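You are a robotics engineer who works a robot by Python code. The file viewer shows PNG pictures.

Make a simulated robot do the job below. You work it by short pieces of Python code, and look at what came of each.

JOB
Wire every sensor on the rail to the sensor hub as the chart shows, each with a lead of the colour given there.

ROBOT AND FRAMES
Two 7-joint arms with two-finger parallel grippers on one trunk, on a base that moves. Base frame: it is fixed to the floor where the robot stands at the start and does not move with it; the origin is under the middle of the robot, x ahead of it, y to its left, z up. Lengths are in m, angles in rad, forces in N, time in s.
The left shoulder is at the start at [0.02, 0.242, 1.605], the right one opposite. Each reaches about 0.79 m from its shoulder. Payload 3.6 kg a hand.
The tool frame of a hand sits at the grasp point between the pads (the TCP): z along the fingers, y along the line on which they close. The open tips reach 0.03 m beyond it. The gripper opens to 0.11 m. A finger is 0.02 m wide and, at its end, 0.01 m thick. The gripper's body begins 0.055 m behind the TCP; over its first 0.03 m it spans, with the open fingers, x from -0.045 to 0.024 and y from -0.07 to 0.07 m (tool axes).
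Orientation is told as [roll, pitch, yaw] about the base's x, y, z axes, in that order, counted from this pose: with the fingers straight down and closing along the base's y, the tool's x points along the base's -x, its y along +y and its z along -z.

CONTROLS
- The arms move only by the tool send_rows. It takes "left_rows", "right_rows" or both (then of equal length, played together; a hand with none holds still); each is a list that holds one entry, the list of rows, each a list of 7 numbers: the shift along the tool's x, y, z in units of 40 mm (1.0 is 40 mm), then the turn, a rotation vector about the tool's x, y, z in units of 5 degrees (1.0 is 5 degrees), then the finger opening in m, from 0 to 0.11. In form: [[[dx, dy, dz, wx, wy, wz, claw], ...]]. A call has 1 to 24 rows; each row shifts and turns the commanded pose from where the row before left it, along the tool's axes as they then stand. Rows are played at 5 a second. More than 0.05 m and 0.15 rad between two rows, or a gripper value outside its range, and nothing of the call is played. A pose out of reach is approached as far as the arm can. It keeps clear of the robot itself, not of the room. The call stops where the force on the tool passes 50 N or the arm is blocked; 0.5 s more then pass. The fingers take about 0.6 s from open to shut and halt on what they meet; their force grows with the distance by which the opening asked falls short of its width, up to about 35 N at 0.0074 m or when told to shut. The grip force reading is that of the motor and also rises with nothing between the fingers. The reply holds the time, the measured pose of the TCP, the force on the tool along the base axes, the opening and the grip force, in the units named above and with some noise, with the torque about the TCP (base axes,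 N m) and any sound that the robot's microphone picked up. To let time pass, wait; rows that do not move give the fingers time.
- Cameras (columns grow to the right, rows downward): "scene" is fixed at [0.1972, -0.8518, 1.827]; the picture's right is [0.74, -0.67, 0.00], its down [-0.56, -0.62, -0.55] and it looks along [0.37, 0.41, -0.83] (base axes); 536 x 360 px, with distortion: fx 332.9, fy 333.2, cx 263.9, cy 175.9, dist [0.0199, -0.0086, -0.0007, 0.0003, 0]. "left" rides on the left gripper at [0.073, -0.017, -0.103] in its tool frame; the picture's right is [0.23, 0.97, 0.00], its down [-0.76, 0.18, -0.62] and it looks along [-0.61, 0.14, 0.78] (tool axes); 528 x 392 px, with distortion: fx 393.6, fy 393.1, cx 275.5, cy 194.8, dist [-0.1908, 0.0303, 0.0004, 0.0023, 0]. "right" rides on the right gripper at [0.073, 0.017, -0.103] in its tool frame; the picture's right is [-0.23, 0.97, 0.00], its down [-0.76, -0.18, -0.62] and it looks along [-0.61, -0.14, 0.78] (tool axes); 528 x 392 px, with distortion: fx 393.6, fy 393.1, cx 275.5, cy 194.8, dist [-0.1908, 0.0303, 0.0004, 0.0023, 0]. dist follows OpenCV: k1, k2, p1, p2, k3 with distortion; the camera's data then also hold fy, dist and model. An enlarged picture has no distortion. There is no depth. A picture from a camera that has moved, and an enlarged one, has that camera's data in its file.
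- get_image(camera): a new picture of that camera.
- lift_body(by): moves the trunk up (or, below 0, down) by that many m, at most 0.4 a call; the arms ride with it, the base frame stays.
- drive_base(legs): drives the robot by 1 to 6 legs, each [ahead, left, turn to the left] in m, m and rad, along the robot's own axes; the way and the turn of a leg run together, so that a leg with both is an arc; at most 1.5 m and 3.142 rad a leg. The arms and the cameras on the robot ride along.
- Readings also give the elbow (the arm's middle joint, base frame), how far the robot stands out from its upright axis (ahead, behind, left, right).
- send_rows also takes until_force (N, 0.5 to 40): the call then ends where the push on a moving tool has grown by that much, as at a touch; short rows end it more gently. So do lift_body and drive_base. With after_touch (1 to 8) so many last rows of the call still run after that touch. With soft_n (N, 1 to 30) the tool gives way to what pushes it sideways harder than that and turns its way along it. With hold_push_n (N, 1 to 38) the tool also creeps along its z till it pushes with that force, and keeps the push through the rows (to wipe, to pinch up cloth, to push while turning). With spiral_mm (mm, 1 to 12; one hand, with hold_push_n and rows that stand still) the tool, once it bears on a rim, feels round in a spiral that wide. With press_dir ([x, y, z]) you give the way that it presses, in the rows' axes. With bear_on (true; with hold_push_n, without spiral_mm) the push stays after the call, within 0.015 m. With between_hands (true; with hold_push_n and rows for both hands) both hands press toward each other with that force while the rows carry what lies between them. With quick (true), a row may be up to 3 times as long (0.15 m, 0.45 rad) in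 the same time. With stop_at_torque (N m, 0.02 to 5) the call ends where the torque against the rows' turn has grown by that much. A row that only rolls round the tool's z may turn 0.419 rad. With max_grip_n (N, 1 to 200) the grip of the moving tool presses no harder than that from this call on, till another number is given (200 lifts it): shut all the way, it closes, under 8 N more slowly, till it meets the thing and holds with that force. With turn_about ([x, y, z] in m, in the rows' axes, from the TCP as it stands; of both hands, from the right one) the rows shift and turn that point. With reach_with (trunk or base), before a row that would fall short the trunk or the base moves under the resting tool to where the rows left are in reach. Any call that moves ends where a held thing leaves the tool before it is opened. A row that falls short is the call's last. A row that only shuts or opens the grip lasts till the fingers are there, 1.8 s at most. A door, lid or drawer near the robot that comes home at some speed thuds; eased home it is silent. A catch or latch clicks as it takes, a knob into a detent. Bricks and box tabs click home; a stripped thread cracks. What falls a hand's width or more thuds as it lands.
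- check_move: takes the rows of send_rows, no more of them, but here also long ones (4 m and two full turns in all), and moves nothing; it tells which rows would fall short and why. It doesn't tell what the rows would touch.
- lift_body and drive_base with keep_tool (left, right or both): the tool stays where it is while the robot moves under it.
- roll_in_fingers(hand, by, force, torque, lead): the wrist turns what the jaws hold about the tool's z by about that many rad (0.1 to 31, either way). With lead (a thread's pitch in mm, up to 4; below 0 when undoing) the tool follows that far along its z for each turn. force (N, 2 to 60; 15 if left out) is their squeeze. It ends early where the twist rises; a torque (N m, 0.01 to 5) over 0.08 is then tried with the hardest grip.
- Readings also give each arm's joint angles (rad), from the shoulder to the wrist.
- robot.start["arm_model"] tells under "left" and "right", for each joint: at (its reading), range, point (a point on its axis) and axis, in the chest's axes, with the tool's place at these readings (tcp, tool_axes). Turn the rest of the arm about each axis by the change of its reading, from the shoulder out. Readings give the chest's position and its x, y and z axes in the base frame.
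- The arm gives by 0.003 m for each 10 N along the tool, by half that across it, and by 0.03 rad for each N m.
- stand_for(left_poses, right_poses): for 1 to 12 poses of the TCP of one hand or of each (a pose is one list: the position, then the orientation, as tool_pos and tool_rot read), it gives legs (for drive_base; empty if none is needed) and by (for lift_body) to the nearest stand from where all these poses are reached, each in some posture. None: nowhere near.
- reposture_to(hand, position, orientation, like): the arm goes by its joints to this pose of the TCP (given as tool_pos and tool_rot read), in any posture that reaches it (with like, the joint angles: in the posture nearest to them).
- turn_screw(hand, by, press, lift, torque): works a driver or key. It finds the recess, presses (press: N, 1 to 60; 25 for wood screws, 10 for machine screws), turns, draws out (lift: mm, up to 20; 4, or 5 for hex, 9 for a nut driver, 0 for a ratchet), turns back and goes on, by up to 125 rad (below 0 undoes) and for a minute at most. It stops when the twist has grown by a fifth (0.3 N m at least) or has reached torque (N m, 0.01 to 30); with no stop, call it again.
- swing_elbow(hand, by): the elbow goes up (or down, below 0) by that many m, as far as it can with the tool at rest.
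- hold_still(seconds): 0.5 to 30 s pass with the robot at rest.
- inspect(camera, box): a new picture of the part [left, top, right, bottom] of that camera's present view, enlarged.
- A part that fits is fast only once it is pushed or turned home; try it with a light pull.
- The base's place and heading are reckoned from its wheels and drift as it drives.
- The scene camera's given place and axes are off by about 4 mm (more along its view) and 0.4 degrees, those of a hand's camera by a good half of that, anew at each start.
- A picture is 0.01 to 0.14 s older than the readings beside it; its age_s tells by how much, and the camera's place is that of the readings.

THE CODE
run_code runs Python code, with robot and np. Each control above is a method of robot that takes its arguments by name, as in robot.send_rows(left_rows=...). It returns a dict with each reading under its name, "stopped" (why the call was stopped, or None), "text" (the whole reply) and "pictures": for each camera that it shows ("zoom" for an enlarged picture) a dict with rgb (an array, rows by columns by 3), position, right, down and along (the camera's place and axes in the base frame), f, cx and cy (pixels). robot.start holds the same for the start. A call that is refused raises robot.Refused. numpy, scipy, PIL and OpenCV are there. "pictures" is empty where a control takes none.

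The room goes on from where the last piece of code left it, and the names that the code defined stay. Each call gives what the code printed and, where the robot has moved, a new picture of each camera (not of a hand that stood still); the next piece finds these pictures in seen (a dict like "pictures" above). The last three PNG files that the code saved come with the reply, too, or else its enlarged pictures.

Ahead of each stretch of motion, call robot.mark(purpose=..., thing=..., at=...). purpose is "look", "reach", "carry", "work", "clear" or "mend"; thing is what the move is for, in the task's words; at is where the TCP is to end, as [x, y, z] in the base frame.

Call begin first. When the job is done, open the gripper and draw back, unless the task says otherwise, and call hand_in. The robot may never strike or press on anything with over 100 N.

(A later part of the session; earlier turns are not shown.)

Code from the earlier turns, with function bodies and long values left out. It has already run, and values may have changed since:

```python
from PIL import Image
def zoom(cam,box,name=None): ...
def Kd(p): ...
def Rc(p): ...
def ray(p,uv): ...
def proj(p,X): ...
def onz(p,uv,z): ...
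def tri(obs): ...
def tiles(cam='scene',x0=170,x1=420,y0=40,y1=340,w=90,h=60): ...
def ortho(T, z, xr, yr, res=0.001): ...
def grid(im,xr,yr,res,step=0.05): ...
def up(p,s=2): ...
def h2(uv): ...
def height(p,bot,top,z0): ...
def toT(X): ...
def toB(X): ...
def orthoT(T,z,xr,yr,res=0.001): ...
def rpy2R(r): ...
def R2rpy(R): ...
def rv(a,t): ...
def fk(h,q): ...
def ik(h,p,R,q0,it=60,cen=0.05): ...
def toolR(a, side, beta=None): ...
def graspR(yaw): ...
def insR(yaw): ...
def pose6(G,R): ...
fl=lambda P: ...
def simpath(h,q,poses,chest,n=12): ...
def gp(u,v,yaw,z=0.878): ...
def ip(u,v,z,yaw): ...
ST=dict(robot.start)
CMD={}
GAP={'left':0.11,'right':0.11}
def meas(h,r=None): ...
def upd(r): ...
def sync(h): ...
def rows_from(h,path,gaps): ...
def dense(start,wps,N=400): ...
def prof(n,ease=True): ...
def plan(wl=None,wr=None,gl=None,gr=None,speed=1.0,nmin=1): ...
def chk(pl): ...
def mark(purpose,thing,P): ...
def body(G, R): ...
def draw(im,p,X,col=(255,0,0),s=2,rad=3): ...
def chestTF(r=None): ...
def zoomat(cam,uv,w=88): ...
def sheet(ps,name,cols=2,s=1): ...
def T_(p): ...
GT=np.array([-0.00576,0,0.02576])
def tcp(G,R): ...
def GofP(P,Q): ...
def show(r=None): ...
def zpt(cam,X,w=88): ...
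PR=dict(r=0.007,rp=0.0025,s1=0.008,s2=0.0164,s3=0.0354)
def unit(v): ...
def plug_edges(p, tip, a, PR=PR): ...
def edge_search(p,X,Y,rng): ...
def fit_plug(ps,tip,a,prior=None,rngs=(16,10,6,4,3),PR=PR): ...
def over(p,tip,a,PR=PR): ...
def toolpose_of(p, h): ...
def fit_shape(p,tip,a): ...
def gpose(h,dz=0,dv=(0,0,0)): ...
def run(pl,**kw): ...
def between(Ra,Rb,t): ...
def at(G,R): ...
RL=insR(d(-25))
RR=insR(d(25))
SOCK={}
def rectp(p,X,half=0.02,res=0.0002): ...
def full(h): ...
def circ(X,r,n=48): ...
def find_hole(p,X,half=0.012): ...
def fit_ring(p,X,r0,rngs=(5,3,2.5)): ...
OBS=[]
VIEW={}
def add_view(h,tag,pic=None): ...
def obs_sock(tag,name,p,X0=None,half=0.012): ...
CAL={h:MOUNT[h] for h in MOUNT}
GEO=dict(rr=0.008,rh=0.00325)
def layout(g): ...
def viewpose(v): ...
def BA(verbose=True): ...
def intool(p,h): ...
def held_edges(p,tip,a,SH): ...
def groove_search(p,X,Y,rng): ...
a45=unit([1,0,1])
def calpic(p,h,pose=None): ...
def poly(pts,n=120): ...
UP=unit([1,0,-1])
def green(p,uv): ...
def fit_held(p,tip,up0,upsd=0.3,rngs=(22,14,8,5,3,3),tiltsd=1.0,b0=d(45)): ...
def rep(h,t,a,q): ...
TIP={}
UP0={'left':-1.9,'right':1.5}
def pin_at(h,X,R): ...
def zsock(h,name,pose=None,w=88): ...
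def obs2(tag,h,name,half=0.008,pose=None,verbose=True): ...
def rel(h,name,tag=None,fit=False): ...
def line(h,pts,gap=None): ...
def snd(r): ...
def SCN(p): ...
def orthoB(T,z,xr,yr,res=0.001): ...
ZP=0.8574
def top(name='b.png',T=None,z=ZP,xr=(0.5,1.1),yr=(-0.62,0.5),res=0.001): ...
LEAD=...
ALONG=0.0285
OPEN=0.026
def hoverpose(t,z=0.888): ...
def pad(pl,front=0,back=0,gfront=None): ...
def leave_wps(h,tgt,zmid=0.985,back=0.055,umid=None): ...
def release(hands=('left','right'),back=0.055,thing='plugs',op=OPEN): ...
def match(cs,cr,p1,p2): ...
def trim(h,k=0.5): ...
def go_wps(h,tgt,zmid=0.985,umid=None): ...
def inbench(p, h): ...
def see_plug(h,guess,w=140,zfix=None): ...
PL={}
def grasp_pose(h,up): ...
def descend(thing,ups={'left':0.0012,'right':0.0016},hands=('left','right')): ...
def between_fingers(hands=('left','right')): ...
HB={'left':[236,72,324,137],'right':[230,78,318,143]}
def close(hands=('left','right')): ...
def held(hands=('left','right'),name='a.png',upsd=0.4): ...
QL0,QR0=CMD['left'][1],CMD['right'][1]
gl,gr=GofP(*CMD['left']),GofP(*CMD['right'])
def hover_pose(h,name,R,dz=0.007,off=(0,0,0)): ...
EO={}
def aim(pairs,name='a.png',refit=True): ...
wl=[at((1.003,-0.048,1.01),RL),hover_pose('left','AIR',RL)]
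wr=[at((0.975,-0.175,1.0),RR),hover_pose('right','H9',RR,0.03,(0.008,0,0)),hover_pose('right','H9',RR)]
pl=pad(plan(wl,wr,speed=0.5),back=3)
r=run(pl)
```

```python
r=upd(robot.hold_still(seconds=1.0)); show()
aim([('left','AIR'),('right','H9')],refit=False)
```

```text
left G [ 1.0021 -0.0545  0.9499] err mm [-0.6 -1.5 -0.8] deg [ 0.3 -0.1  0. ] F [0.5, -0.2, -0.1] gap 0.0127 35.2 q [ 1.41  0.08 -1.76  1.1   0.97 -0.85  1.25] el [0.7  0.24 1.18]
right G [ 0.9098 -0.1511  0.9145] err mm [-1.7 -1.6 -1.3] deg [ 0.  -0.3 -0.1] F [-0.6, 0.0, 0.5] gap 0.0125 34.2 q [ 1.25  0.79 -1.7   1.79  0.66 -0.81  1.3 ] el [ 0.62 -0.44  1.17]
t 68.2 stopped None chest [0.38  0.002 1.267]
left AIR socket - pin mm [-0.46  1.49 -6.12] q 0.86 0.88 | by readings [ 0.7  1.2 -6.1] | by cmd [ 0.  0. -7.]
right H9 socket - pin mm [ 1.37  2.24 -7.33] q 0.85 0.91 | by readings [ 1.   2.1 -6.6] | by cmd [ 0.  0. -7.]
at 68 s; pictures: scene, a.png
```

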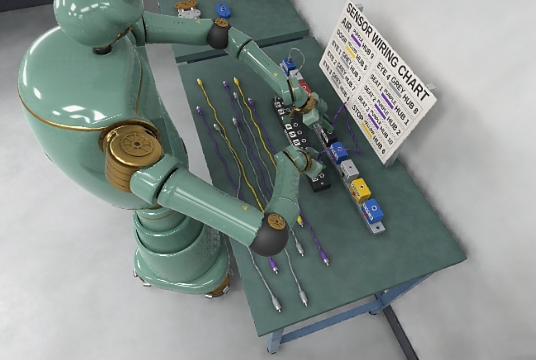

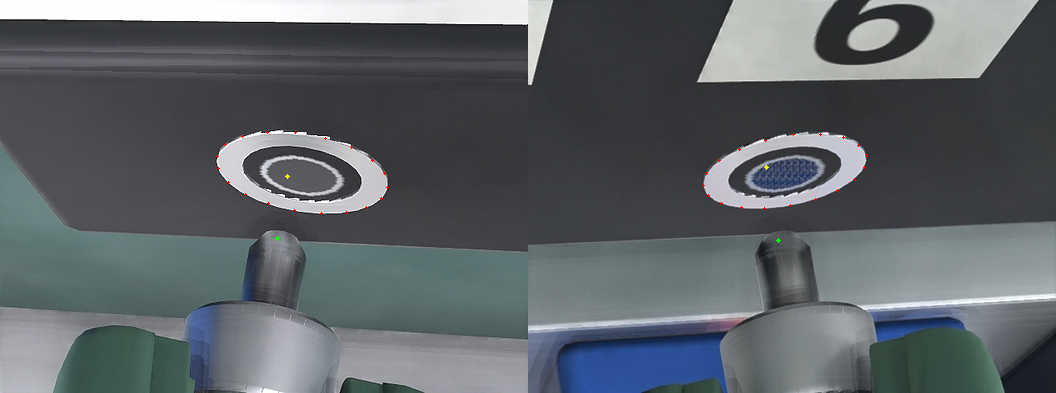

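```python
def centre(hands=('left','right'),gain=0.8,dz=0.0022):
    W={h:None for h in CMD}
    for h in hands: e=EO[h]; W[h]=[gpose(h,e[2]+dz,(gain*e[0],gain*e[1],0))]
    r=run(pad(plan(W['left'],W['right'],nmin=2),back=1)); show(); return r
mark('work','plugs into AIR and hub 9',CMD['left'][0]-[0,0,0.015])
centre(); aim([('left','AIR'),('right','H9')],refit=False)
```

```text
left G [ 1.0033 -0.0528  0.9453] err mm [ 1.  -1.1 -1.5] deg [0.4 0.  0.2] F [0.7, -0.5, -0.1] gap 0.0127 34.3 q [ 1.4   0.08 -1.76  1.09  0.96 -0.84  1.25] el [0.7  0.24 1.18]
right G [ 0.913  -0.1487  0.91  ] err mm [ 0.5 -1.  -0.7] deg [ 0.  -0.3 -0.1] F [-0.6, 0.3, 0.5] gap 0.0125 35.0 q [ 1.24  0.78 -1.7   1.77  0.65 -0.8   1.3 ] el [ 0.62 -0.44  1.16]
t 68.9 stopped None chest [0.38  0.002 1.267]
left AIR socket - pin mm [-1.08  0.31 -0.98] q 0.79 0.86 | by readings [-0.9  0.  -1.4] | by cmd [ 0.4 -1.2 -3.1]
right H9 socket - pin mm [-1.76 -0.68 -1.38] q 0.78 0.84 | by readings [-1.8 -1.2 -1.4] | by cmd [-1.1 -1.8 -1.9]
at 69 s; pictures: scene, right, left, a.png
```

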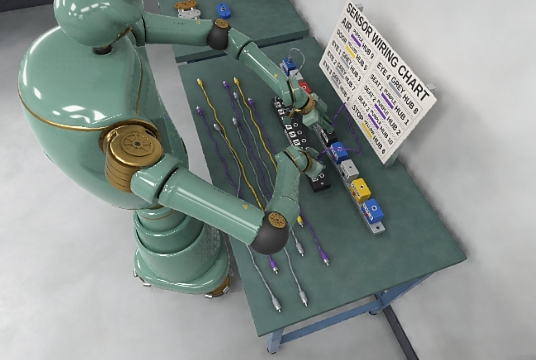

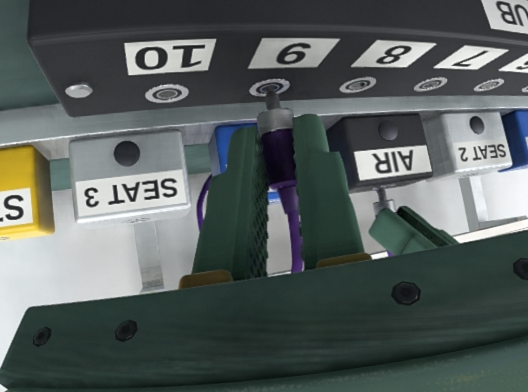

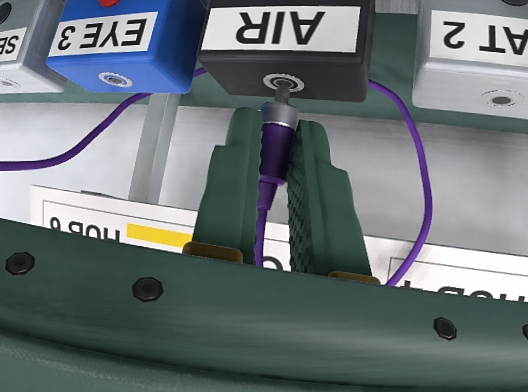

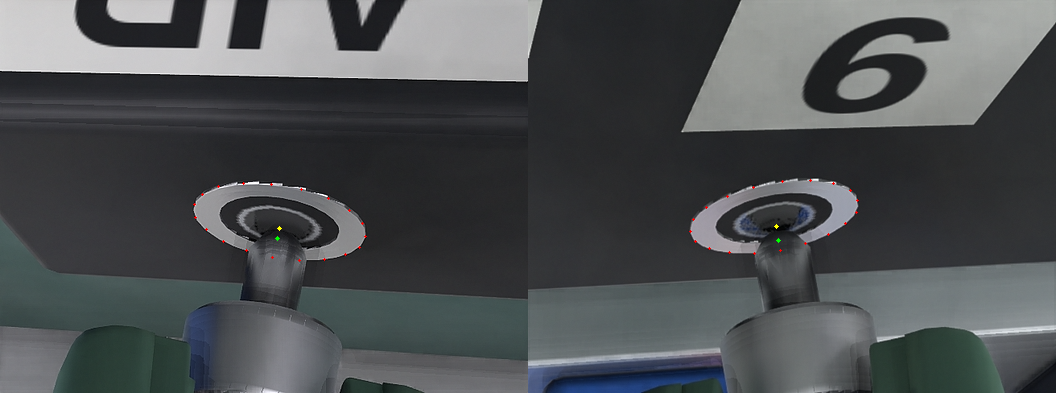

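```python
SEAT={}
def press(hands=('left','right'),gain=0.7,over=0.0075,lim=24.0):
    pl={}
    tot={h:-EO[h][2]+0.0089+over for h in hands}; n=int(np.ceil(max(tot.values())/0.0022))
    for h in hands:
        c=np.array([gain*EO[h][0],gain*EO[h][1],0]); SEAT[h]=CMD[h][0]+c+[0,0,EO[h][2]-0.0089]
        pl.update(line(h,[c]+[c-[0,0,tot[h]*(i+1)/n] for i in range(n)]))
    r=run(pl,until_force=lim); show(); print(snd(r)); return r
def look_seat(hands=('left','right'),name='a.png'):
    sheet([zoom(h,HB[h]) for h in hands],name)
r=press(); look_seat()
```

```text
left G [ 1.0005 -0.0516  0.9344] err mm [-1.3 -0.   4.6] deg [-0.1 -1.   0.1] F [-1.3, 0.5, 14.8] gap 0.0128 34.7 q [ 1.38  0.07 -1.78  1.08  0.91 -0.8   1.28] el [0.7  0.24 1.18]
right G [ 0.9103 -0.1492  0.8998] err mm [-1.3 -1.   6.6] deg [-0.1 -1.2 -0.4] F [-2.4, -3.2, 13.0] gap 0.0125 35.1 q [ 1.19  0.77 -1.68  1.74  0.59 -0.78  1.31] el [ 0.62 -0.43  1.15]
t 71.3 stopped None chest [0.376 0.004 1.268]
['heard: snap, snap']
at 71 s; pictures: scene, right, left, a.png
```

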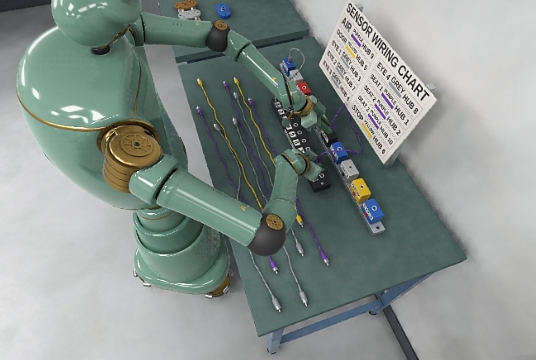

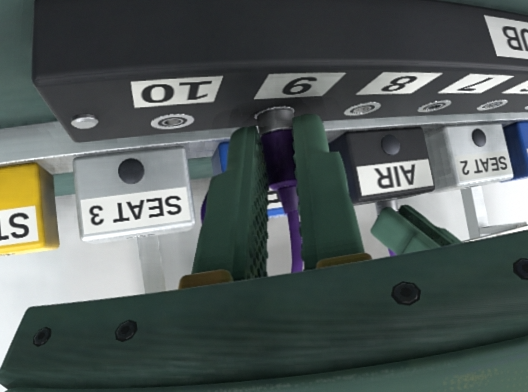

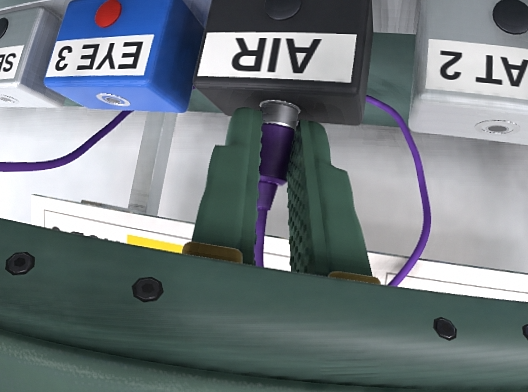

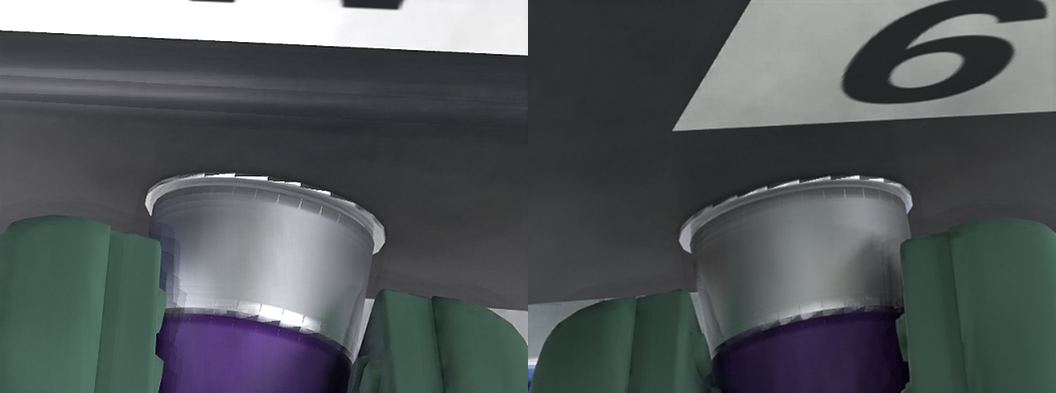

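```python
def pull(thing,hands=('left','right'),up=0.0024):
    pl={}; z0={}
    for h in hands:
        z0[h]=meas(h)[0][2]; dz=z0[h]-CMD[h][0][2]+up
        pl.update(line(h,[[0,0,dz*f] for f in(0.5,0.85,1,1,1,1)]))
    mark('work','light pull on '+thing,pl[hands[0]][0][-1][0]); r=run(pl); ok=True
    for h in hands:
        F=r[h+'_mean force']; rise=(meas(h)[0][2]-z0[h])*1000; print(h,'pull',F,'rise mm',round(rise,1)); ok&=(F[2]<-0.8 and rise<2.5)
    print(snd(r),'holds',ok); return ok
ok=pull('plugs in AIR and hub 9'); look_seat()
if ok: release(thing='plugs in AIR and hub 9')
```

```text
left pull [-4.41, 2.71, 1.25] rise mm -0.7
right pull [1.7, -2.59, -5.74] rise mm -0.7
[] holds False
at 73 s; pictures: scene, a.png
```

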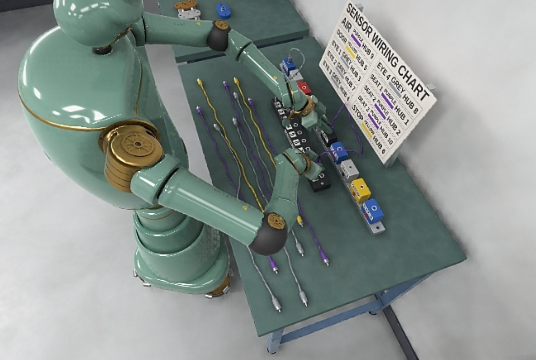

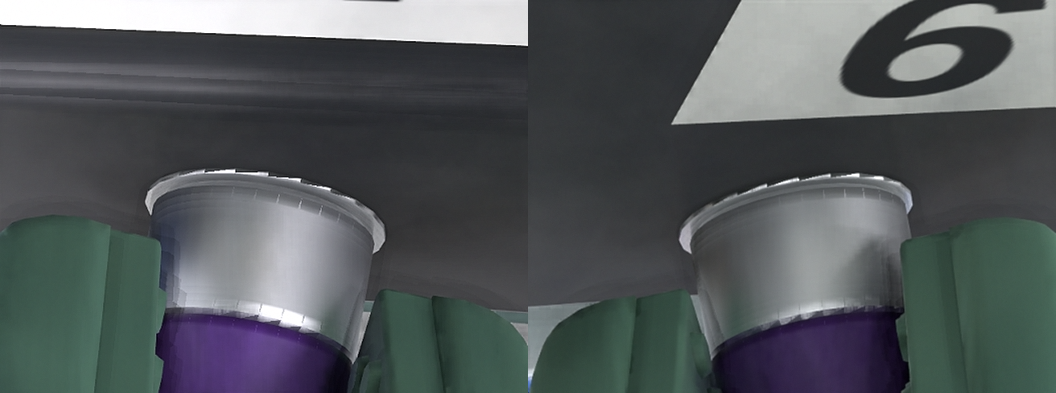

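```python
z0=meas('left')[0][2]
r=run(line('left',[[0,0,z] for z in(0.0015,0.0025,0.0025,0.0025,0.0025)])); F=r['left_mean force']; rise=(meas('left')[0][2]-z0)*1000; print(F,rise,snd(r)); look_seat()
def pull(thing,hands=('left','right'),up=0.0018):
    pl={}; z0={}
    for h in hands:
        z0[h]=meas(h)[0][2]; dz=SEAT[h][2]-CMD[h][0][2]+up
        pl.update(line(h,[[0,0,dz*f] for f in(0.5,0.85,1,1,1,1)]))
    mark('work','light pull on '+thing,pl[hands[0]][0][-1][0]); r=run(pl); ok=True
    for h in hands:
        F=r[h+'_mean force']; rise=(meas(h)[0][2]-z0[h])*1000; print(h,'pull',F,'rise mm',round(rise,1)); ok&=(F[2]<-0.8 and rise<2.5)
    print(snd(r),'holds',ok); return ok
if F[2]<-0.8 and rise<2.5: release(thing='plugs in AIR and hub 9')
```

```text
[-4.54, 1.83, -2.04] 0.09999999999998899 []
left G [ 0.9668 -0.0359  0.9756] err mm [ 0.4 -0.8 -2.3] deg [ 0.  -0.2  0.3] F [0.9, -0.2, 0.4] gap 0.0265 0.0 q [ 1.45  0.22 -1.74  1.41  0.94 -1.02  1.43] el [0.7  0.29 1.2 ]
right G [ 0.8769 -0.1655  0.9389] err mm [ 1.  -1.  -1.7] deg [-0.   0.1  0. ] F [0.3, 0.1, -0.2] gap 0.0266 0.0 q [ 1.25  0.91 -1.67  1.97  0.69 -0.9   1.32] el [ 0.59 -0.47  1.18]
t 77.0 stopped None chest [0.381 0.003 1.269]
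[]
at 77 s; pictures: scene, right, left, a.png
```

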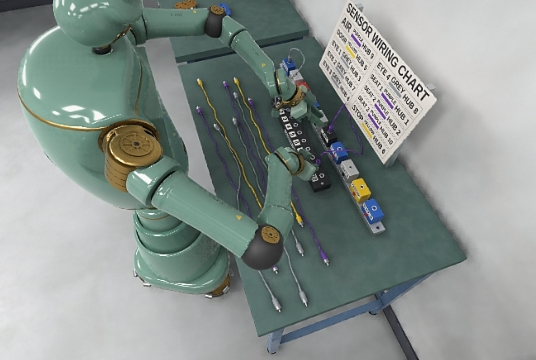

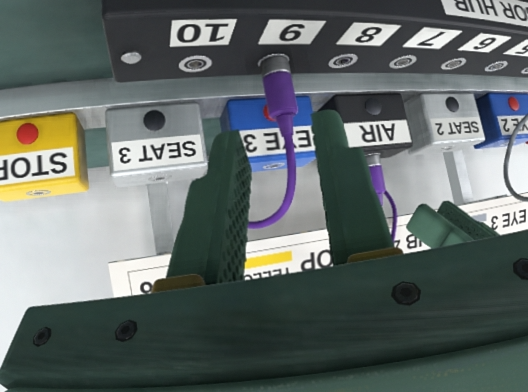

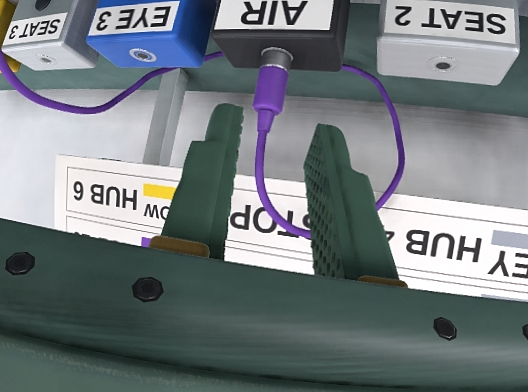

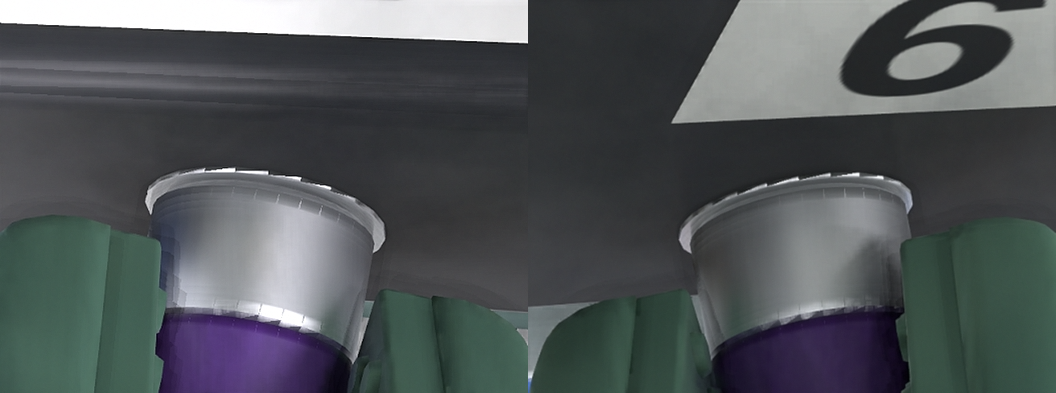

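```python
def go_next(k,thing,gl=OPEN,gr=OPEN,speed=0.85,z=0.888,do=True):
    W={}
    for i,h in enumerate(('left','right')):
        trim(h,0.4); tgt=hoverpose(LEAD[k][i],z); P,Q=CMD[h]; G1=GofP(P,Q); G2=GofP(*tgt); w=[]
        Ga=G1+0.2*(G2-G1); Ga[0]=min(Ga[0],G1[0]-0.05,0.885); Ga[2]=G1[2]+0.035
        Gm=0.35*G1+0.65*G2; Gm[0]=min(Gm[0],0.5*(Ga[0]+G2[0])); Gm[2]=0.985
        W[h]=[at(Ga,between(Q,tgt[1],0.2)),at(Gm,between(Q,tgt[1],0.65)),at(G2+[0,0,0.03],between(Q,tgt[1],0.98)),tgt]
    pl=pad(plan(W['left'],W['right'],gl,gr,speed=speed),back=1); r=chk(pl)
    if do and 'every row' in r['text']:
        mark('reach',thing,W['left'][-1][0]); r=run(pl); show(); print(snd(r))
        see_both(k)
    return pl
def see_both(k):
    ims=[]
    for i,h in enumerate(('left','right')):
        trim(h,0.4); t,a,im=see_plug(h,LEAD[k][i]); PL[h]=(t,a); ims.append(im)
    sheet(ims,'a.png')
pl=go_next(3,'second purple lead',gl=0.022)
Image.fromarray(up(zoom('scene',[230,30,440,240]))).save('b.png')
```

```text
n 19 every row is in reach
left G [0.7999 0.2404 0.8879] err mm [-1.1  1.9 -0.1] deg [-0.2  0.   0.2] F [-0.7, -0.2, -1.0] gap 0.0217 0.0 q [ 1.56  0.26 -2.2   1.48  2.01 -2.06  0.46] el [0.7  0.3  1.22]
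right G [ 0.8025 -0.4433  0.8882] err mm [ 1.9 -0.9  0.2] deg [ 0.2 -0.2  0.2] F [-0.1, 0.5, 0.4] gap 0.0266 0.0 q [ 1.55  0.8  -2.16  1.6   1.56 -1.87  0.04] el [ 0.63 -0.45  1.23]
t 81.2 stopped None chest [0.381 0.003 1.269]
[]
left tip [0.8011 0.2658 0.8585] yaw 90.0 [0.98]
right tip [ 0.7995 -0.4694  0.8569] yaw -90.1 [0.94]
at 81 s; pictures: scene, right, left, a.png, b.png
```

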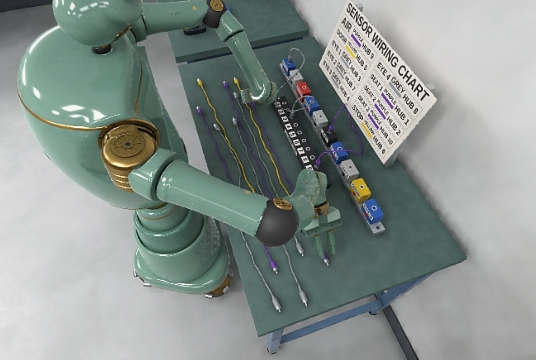

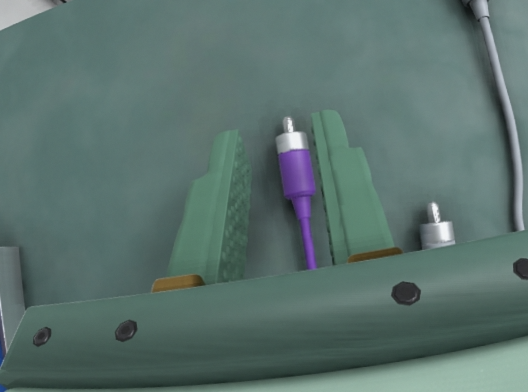

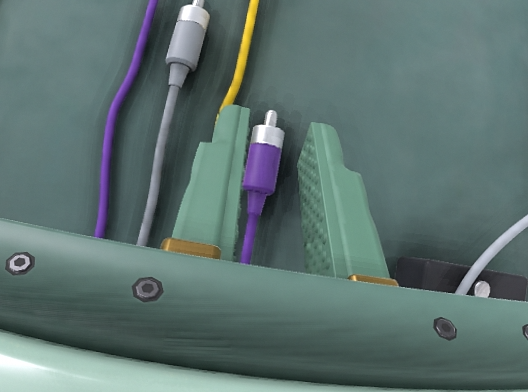

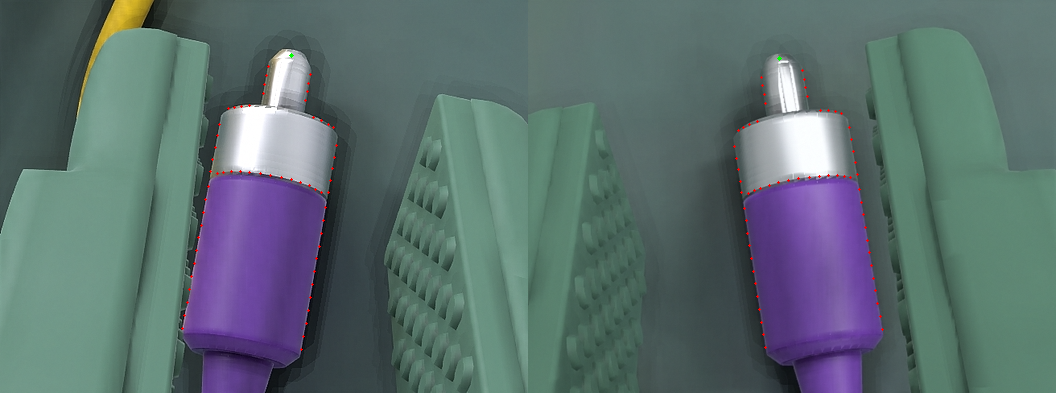

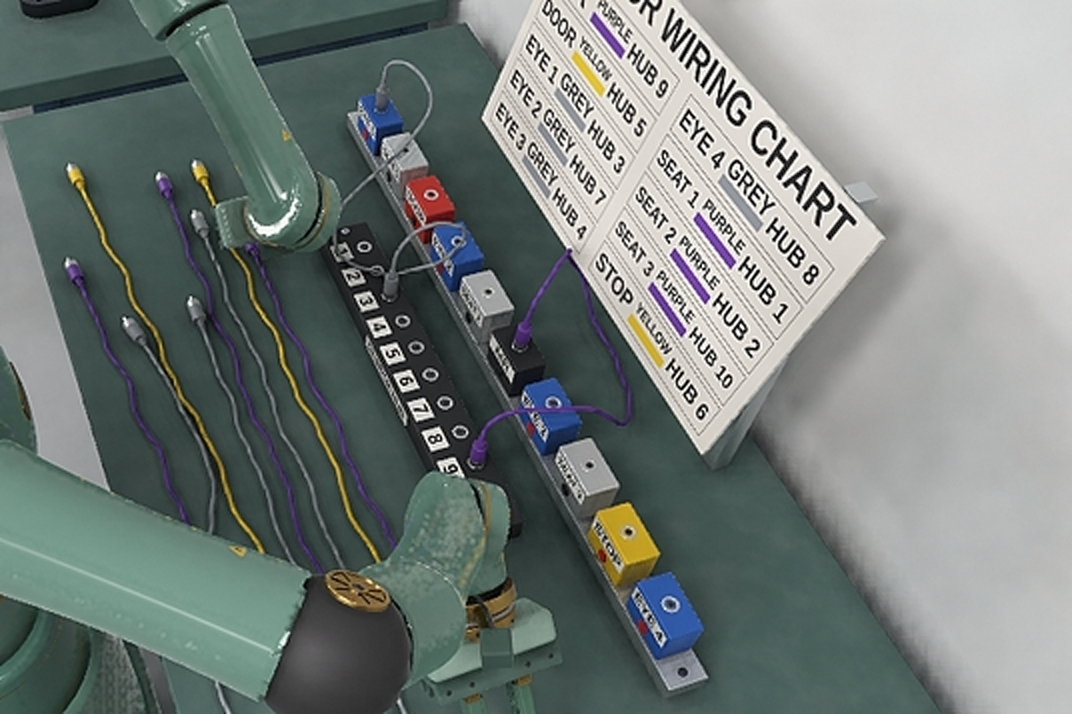

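```python
def take(thing,shift={'left':0,'right':0}):
    for h in shift: PL[h]=(PL[h][0]+[shift[h],0,0],PL[h][1])
    r=descend(thing,ups={'left':0.0014,'right':0.0016}); between_fingers()
    ok=all(-0.3<UP0[h]<3.5 and 25.5<(TIP[h]-GT)@a45*1000<31 for h in CMD)
    if ok: close(); held(name='b.png')
    return ok
print(take('second purple lead',{'left':0.001,'right':0.0005}))
```

```text
STOP stopped in row 8 (left hand): the force on the tool changed by as much as was asked; the commanded pose now lies on the row's line, as far along as the tool got
left G [0.8035 0.2357 0.8572] err mm [ 1.5 -1.7  0. ] deg [ 0.3  0.1 -0. ] F [1.0, -0.2, -0.2] gap 0.0217 0.1 q [ 1.48  0.22 -2.19  1.38  1.94 -2.03  0.42] el [0.7  0.29 1.19]
right G [ 0.7994 -0.4414  0.8567] err mm [-0.6 -0.4  0. ] deg [-0.3  0.1 -0.1] F [-0.7, 0.0, 1.2] gap 0.0266 0.1 q [ 1.47  0.74 -2.16  1.51  1.52 -1.82  0.05] el [ 0.64 -0.43  1.21]
t 83.4 stopped stopped in row 8 (left hand): the force on the tool changed by as much as was asked; the commanded pose now lies on the row's line, as far along as the tool got chest [0.381 0.003 1.269]
left tip [22.7  -2.98 32.73] beta 45.0 0.91 q [0.68] along 25.05 up 15.19
right tip [15.66 -1.22 46.6 ] beta 44.94 0.17 q [0.97] along 29.88 up 0.41
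False
at 83 s; pictures: scene, right, left, a.png
```

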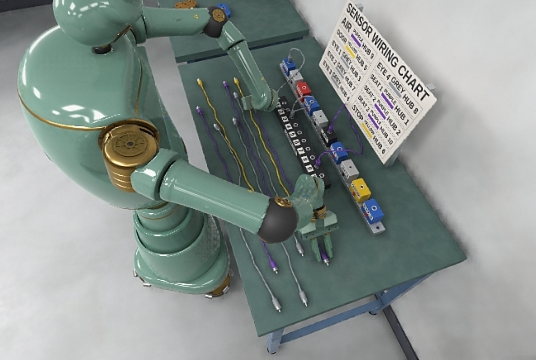

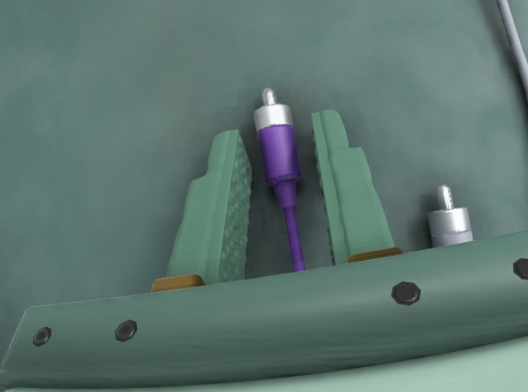

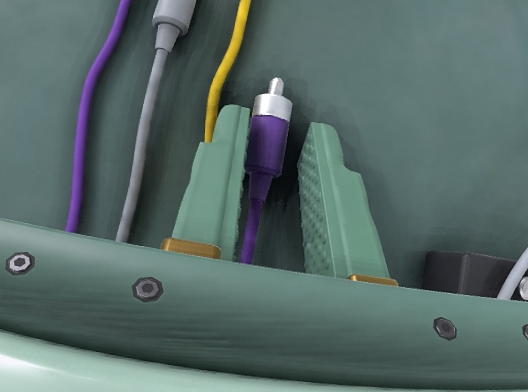

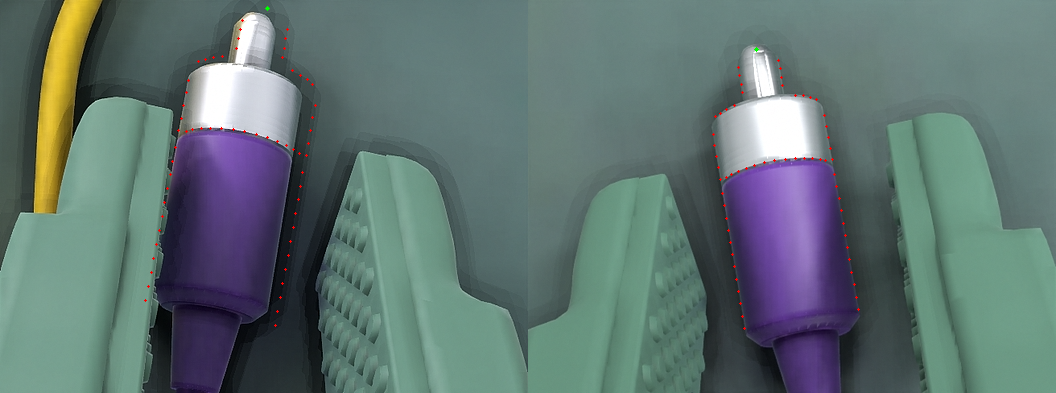

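```python
def between_fingers(hands=('left','right')):
    ims=[]
    for h in hands:
        p=intool(T_(zoom(h,[195,66,365,192])),h); best=None
        for al in(0,0.002,-0.002):
            for y in(0,-0.002,0.002):
                t,a,q=fit_plug([p],GT+a45*(ALONG+al)+UP*0.001+[0,y,0],a45,prior=lambda t,a:[(a@UP)*300,((t-GT)@UP-0.001)*500],rngs=(14,8,5,3),PR=PR)
                if best is None or q[0]>best[2][0]: best=(t,a,q)
                if q[0]>0.92: break
            if best[2][0]>0.92: break
        t,a,q=best; UP0[h]=(t-GT)@UP*1000; rep(h,t,a,q); ims.append(over(p,t,a,PR)); TIP[h]=t
    sheet(ims,'a.png')
between_fingers()
```

```text
left tip [15.57 -2.62 47.16] beta 44.98 -0.52 q [0.95] along 30.22 up -0.05
right tip [15.71 -1.21 46.48] beta 44.94 0.14 q [0.97] along 29.84 up 0.53
at 83 s; pictures: a.png
```

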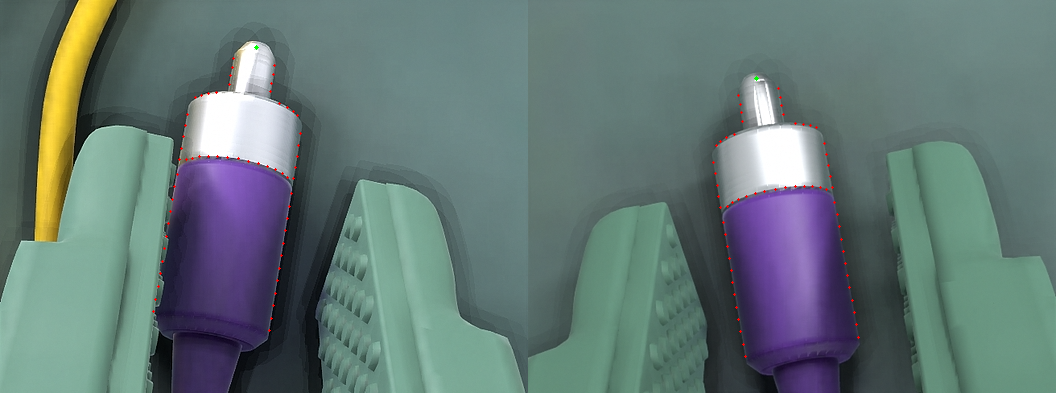

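```python
close(); held(name='b.png')
def carry_wps(nl,nr,RLx=None,RRx=None,zp=1.12,offl=(0,0,0),offr=(0,0,0),dzl=0.009,dzr=0.009,uover=0.995):
    RLx=RL if RLx is None else RLx; RRx=RR if RRx is None else RRx
    vl,vr=SOCK[nl][1],SOCK[nr][1]; c=(vl+vr)/2; half=max((vl-vr)/2+0.01,0.085); W={}
    for h,n,Rx,sg,off,dz in(('left',nl,RLx,1,offl,dzl),('right',nr,RRx,-1,offr,dzr)):
        P,Q=CMD[h]; g=GofP(P,Q); v=c+sg*half; S=SOCK[n]; hub=n.startswith('H')
        w=[at(g+[0,-sg*0.008,0.05],Q),at((0.6*g[0]+0.4*0.85,0.45*g[1]+0.55*(v+sg*0.03),1.05),between(Q,Rx,0.55)),at((0.875,v+sg*0.015,zp),between(Q,Rx,0.92)),at((uover,v,zp-0.02),Rx)]
        if hub: w+=[at((uover-0.02,0.5*(v+S[1]),1.0),Rx),hover_pose(h,n,Rx,dz+0.02,off)]
        else: w+=[at((S[0],0.3*v+0.7*S[1],1.02),Rx),hover_pose(h,n,Rx,dz+0.02,off)]
        W[h]=w+[hover_pose(h,n,Rx,dz,off)]
    return W
def carry(W,thing,speed=0.8,do=True):
    # first part up to the top of the arc, second part over the rail and down
    p1=plan(W['left'][:3],W['right'][:3],speed=speed); sv=dict(CMD)
    for h in CMD: CMD[h]=W[h][2]
    p2=plan(W['left'][3:-1],W['right'][3:-1],speed=speed*0.7); CMD.update(sv)
    for h in p2:
        P,Q=W[h][-2]; P1=W[h][-1][0]; p2[h]=(p2[h][0]+[(P+(P1-P)*f,Q) for f in(0.4,0.7,0.9,1,1)],p2[h][1]+[GAP[h]]*5)
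    r=chk({h:(p1[h][0]+p2[h][0],p1[h][1]+p2[h][1]) for h in p1})
    if do and 'every row' in r['text'] and min(ST['left_finger_gap'],ST['right_finger_gap'])>0.011:
        mark('carry',thing,W['left'][-1][0]); r=run(p1)
        if not r['stopped']: r=run(p2)
        show(); print(snd(r)); return True
    return False
W=carry_wps('H2','SEAT2',offl=(0.008,0.010,0),dzl=0.014)
if carry(W,'purple lead for SEAT 2 and hub 2'):
    aim([('right','SEAT2')])
    Image.fromarray(up(zoom('left',[160,10,400,190]),1.5)).save('b.png')
    Image.fromarray(up(zoom('scene',[230,30,440,240]))).save('c.png')
```

```text
[(0.0124, 35.0), (0.0125, 34.9)]
left tip [15.79  0.93 46.51] beta 45.96 0.74 q 0.68 along 29.92 up 0.57
right tip [16.01  0.01 45.96] beta 45.9 0.39 q 0.86 along 29.68 up 1.11
n 38 every row is in reach
STOP stopped in row 7 (left hand): the held thing left the tool; the commanded pose is now the measured one
left G [0.8077 0.219  0.9739] err mm [ 1.6 -4.2 -0. ] deg [ 0.8  0.1 -0.7] F [0.0, -0.3, 0.0] gap 0.0 24.0 q [ 1.78  0.46 -2.07  1.76  2.05 -1.94  0.61] el [0.69 0.36 1.29]
right G [ 0.8029 -0.3762  0.9697] err mm [-1.   0.4 -0.4] deg [ 0.2  0.  -0. ] F [-0.4, -0.8, -0.1] gap 0.0125 34.7 q [ 1.74  0.91 -2.04  1.84  1.81 -1.92  0.28] el [ 0.61 -0.47  1.27]
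t 86.2 stopped stopped in row 7 (left hand): the held thing left the tool; the commanded pose is now the measured one chest [0.382 0.001 1.268]
[]
right tip [15.89 -0.12 46.1 ] beta 45.76 0.1 q 0.8 along 29.69 up 0.93
Traceback (most recent call last):
  File "code61", line 28, in <module>
    aim([('right','SEAT2')])
    ~~~^^^^^^^^^^^^^^^^^^^^^
  File "code52", line 10, in aim
    S=tm+Rm@o['w']*(GEO['rh'] if o['grey'] else GEO['rr'])/o['ang']; Q=CMD[h][1]; e=Q@(S-TIP[h])
            ~^^^^^
TypeError: 'NoneType' object is not subscriptable
at 87 s; pictures: scene, right, left, b.png
```

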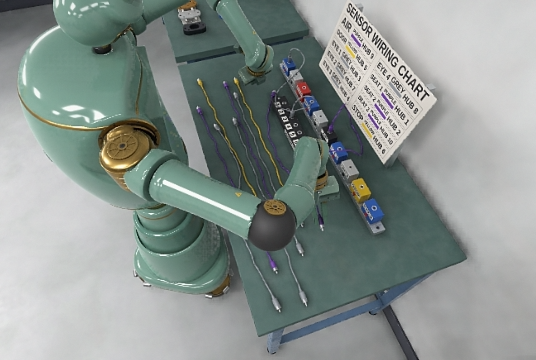

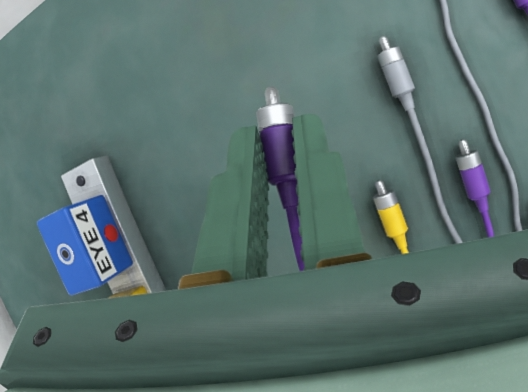

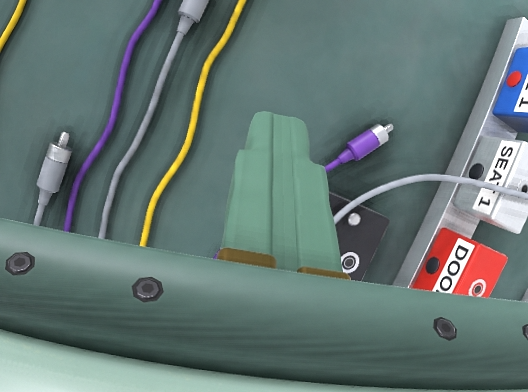

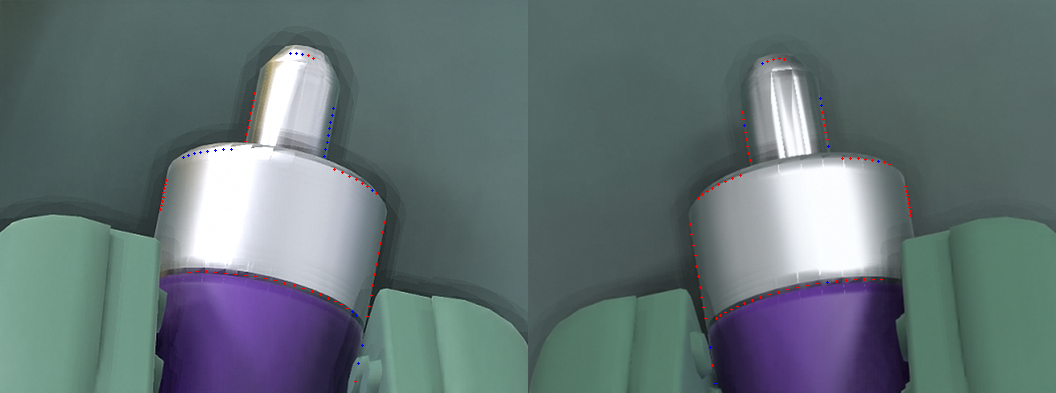

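```python
sync('left'); GAP['left']=0.0
zl=calpic(T_(zoom('left',[290,90,450,230])),'left'); Image.fromarray(up(zl)).save('a.png')
zs_=SCN(zoom('scene',[245,55,315,135])); Image.fromarray(up(zs_)).save('b.png')
fL=calpic(full('left'),'left')
print(onz(fL,(393,126),ZP),onz(fL,(352,152),ZP),onz(fL,(328,167),0.855))
Image.fromarray(grid(orthoB([fL],ZP,(0.72,1.05),(0.1,0.42),0.0004),(0.72,1.05),(0.1,0.42),0.0004)).save('c.png')
```

```text
[0.9182 0.2732 0.8574] [0.8951 0.2425 0.8574] [0.8833 0.2256 0.855 ]
at 87 s; pictures: a.png, b.png, c.png
```

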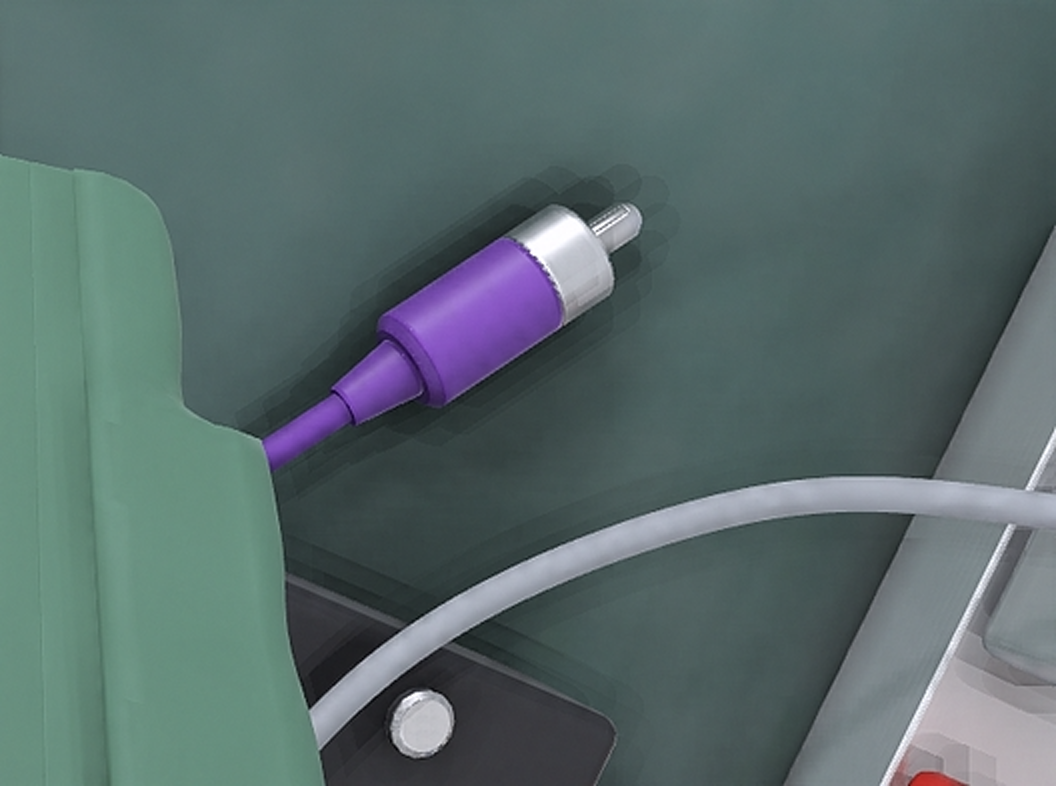

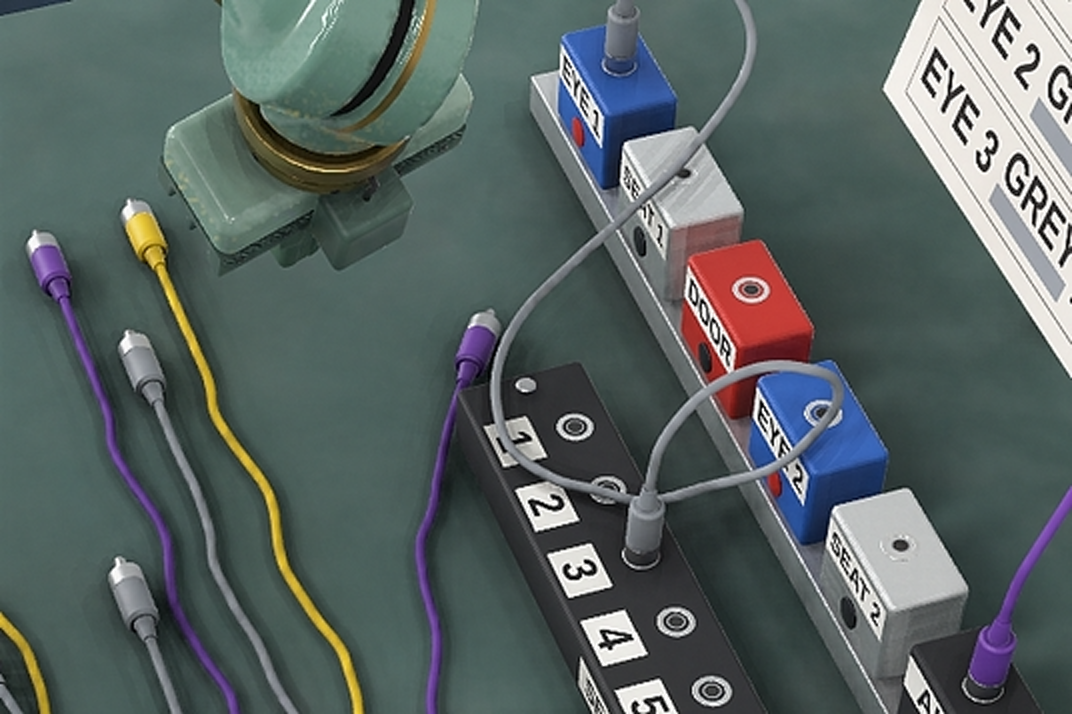

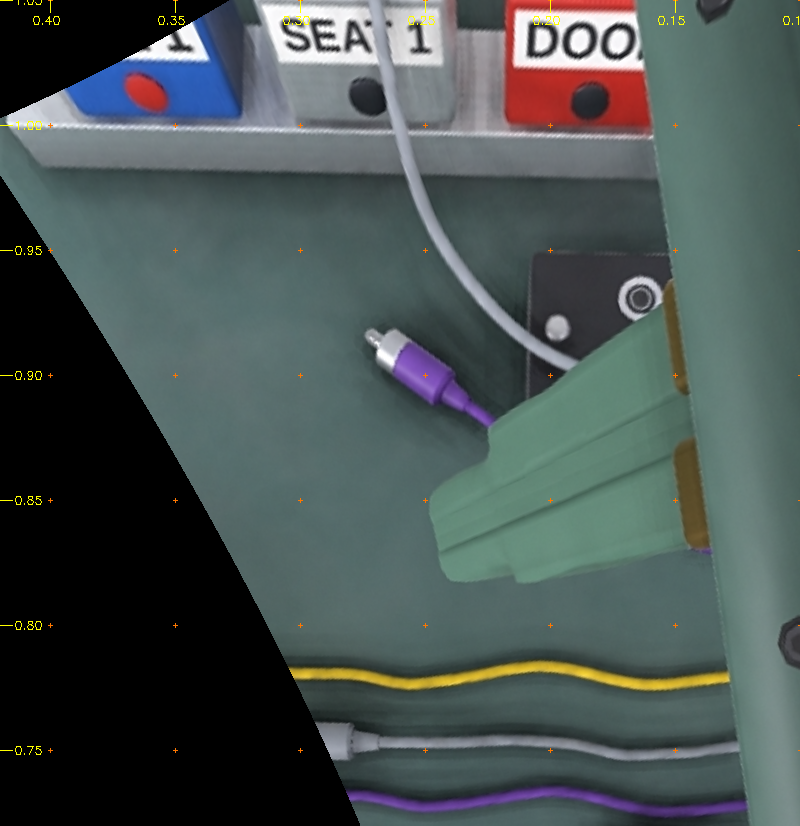

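```python
ALONGS={'left':0.0258,'right':0.0273}
def grasp_pose(h,up):
    t,a=PL[h]; yaw=np.degrees(np.arctan2(a[1],a[0])); g=t-unit([a[0],a[1],0])*ALONGS[h]
    return gp(g[0],g[1],yaw,t[2]-up)
ALONG=0.0265
t,a,q=fit_plug([zl],[0.918,0.273,ZP],[0.6,0.8,0],prior=lambda t,a:[a[2]*100,(t[2]-ZP)*500],PR=PR); print(t,a,q)
fallen=(t[0],t[1],np.degrees(np.arctan2(a[1],a[0]))); tgt=hoverpose(fallen,0.897)
P,Q=CMD['left']
wl=[at(GofP(*tgt)+[-0.01,-0.005,0.04],between(Q,tgt[1],0.85)),tgt]
pl=pad(plan(wl,None,0.022,speed=0.6),back=1); r=chk(pl)
mark('mend','fallen plug of the purple lead',tgt[0]); r=run(pl); show()
trim('left',0.4); t,a,im=see_plug('left',fallen); PL['left']=(t,a); sheet([im],'a.png',1)
```

```text
[0.9167 0.2725 0.858 ] [ 0.5871  0.8095 -0.0016] [1.0]
n 13 every row is in reach
left G [0.8994 0.2515 0.8936] err mm [-1.7  0.4 -3.4] deg [0.  0.2 0. ] F [0.2, 0.4, -0.2] gap 0.0218 0.0 q [ 1.51  0.4  -2.08  1.5   1.37 -1.8  -0.24] el [0.69 0.34 1.21]
right G [ 0.8023 -0.3748  0.9716] err mm [-1.6  1.9  1.4] deg [ 0.1 -0.1 -0.1] F [0.2, 0.0, -0.3] gap 0.0125 34.9 q [ 1.74  0.91 -2.04  1.84  1.81 -1.92  0.28] el [ 0.61 -0.47  1.27]
t 89.9 stopped None chest [0.379 0.003 1.27 ]
left tip [0.9166 0.2721 0.8601] yaw 54.2 [1.0]
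at 90 s; pictures: scene, left, a.png
```

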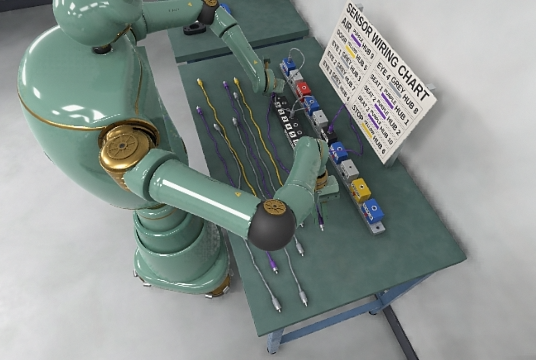

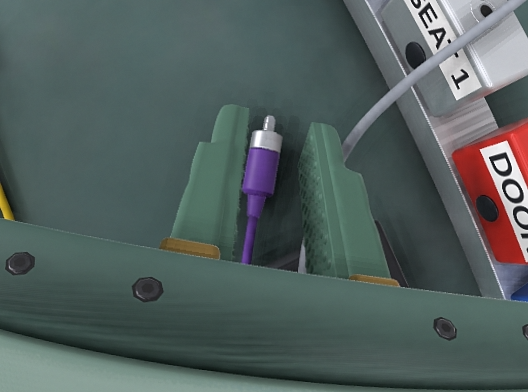

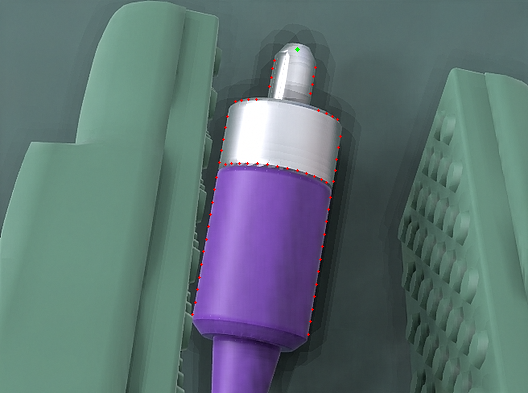

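```python
t,a=PL['left']; PL['left']=(t+np.array([-a[1],a[0],0])*0.001,a)
r=descend('fallen plug of the purple lead',ups={'left':0.0018},hands=('left',)); between_fingers(('left',))
Image.fromarray(up(zoom('scene',[235,45,325,135]))).save('b.png')
```

```text
left G [0.8984 0.2524 0.856 ] err mm [-2.3  0.7 -2.3] deg [-0.   0.1 -0.1] F [0.9, -0.4, 0.4] gap 0.0218 0.0 q [ 1.43  0.36 -2.09  1.4   1.3  -1.73 -0.26] el [0.69 0.33 1.18]
right G [ 0.8023 -0.3746  0.9716] err mm [-1.6  2.1  1.4] deg [ 0.1 -0.1  0.2] F [0.6, -0.2, -0.8] gap 0.0125 35.1 q [ 1.74  0.91 -2.04  1.84  1.81 -1.92  0.28] el [ 0.61 -0.47  1.27]
t 92.1 stopped None chest [0.379 0.003 1.27 ]
left tip [13.77  1.86 43.41] beta 44.95 -0.14 q [0.97] along 26.29 up 1.33
at 92 s; pictures: scene, left, a.png, b.png
```

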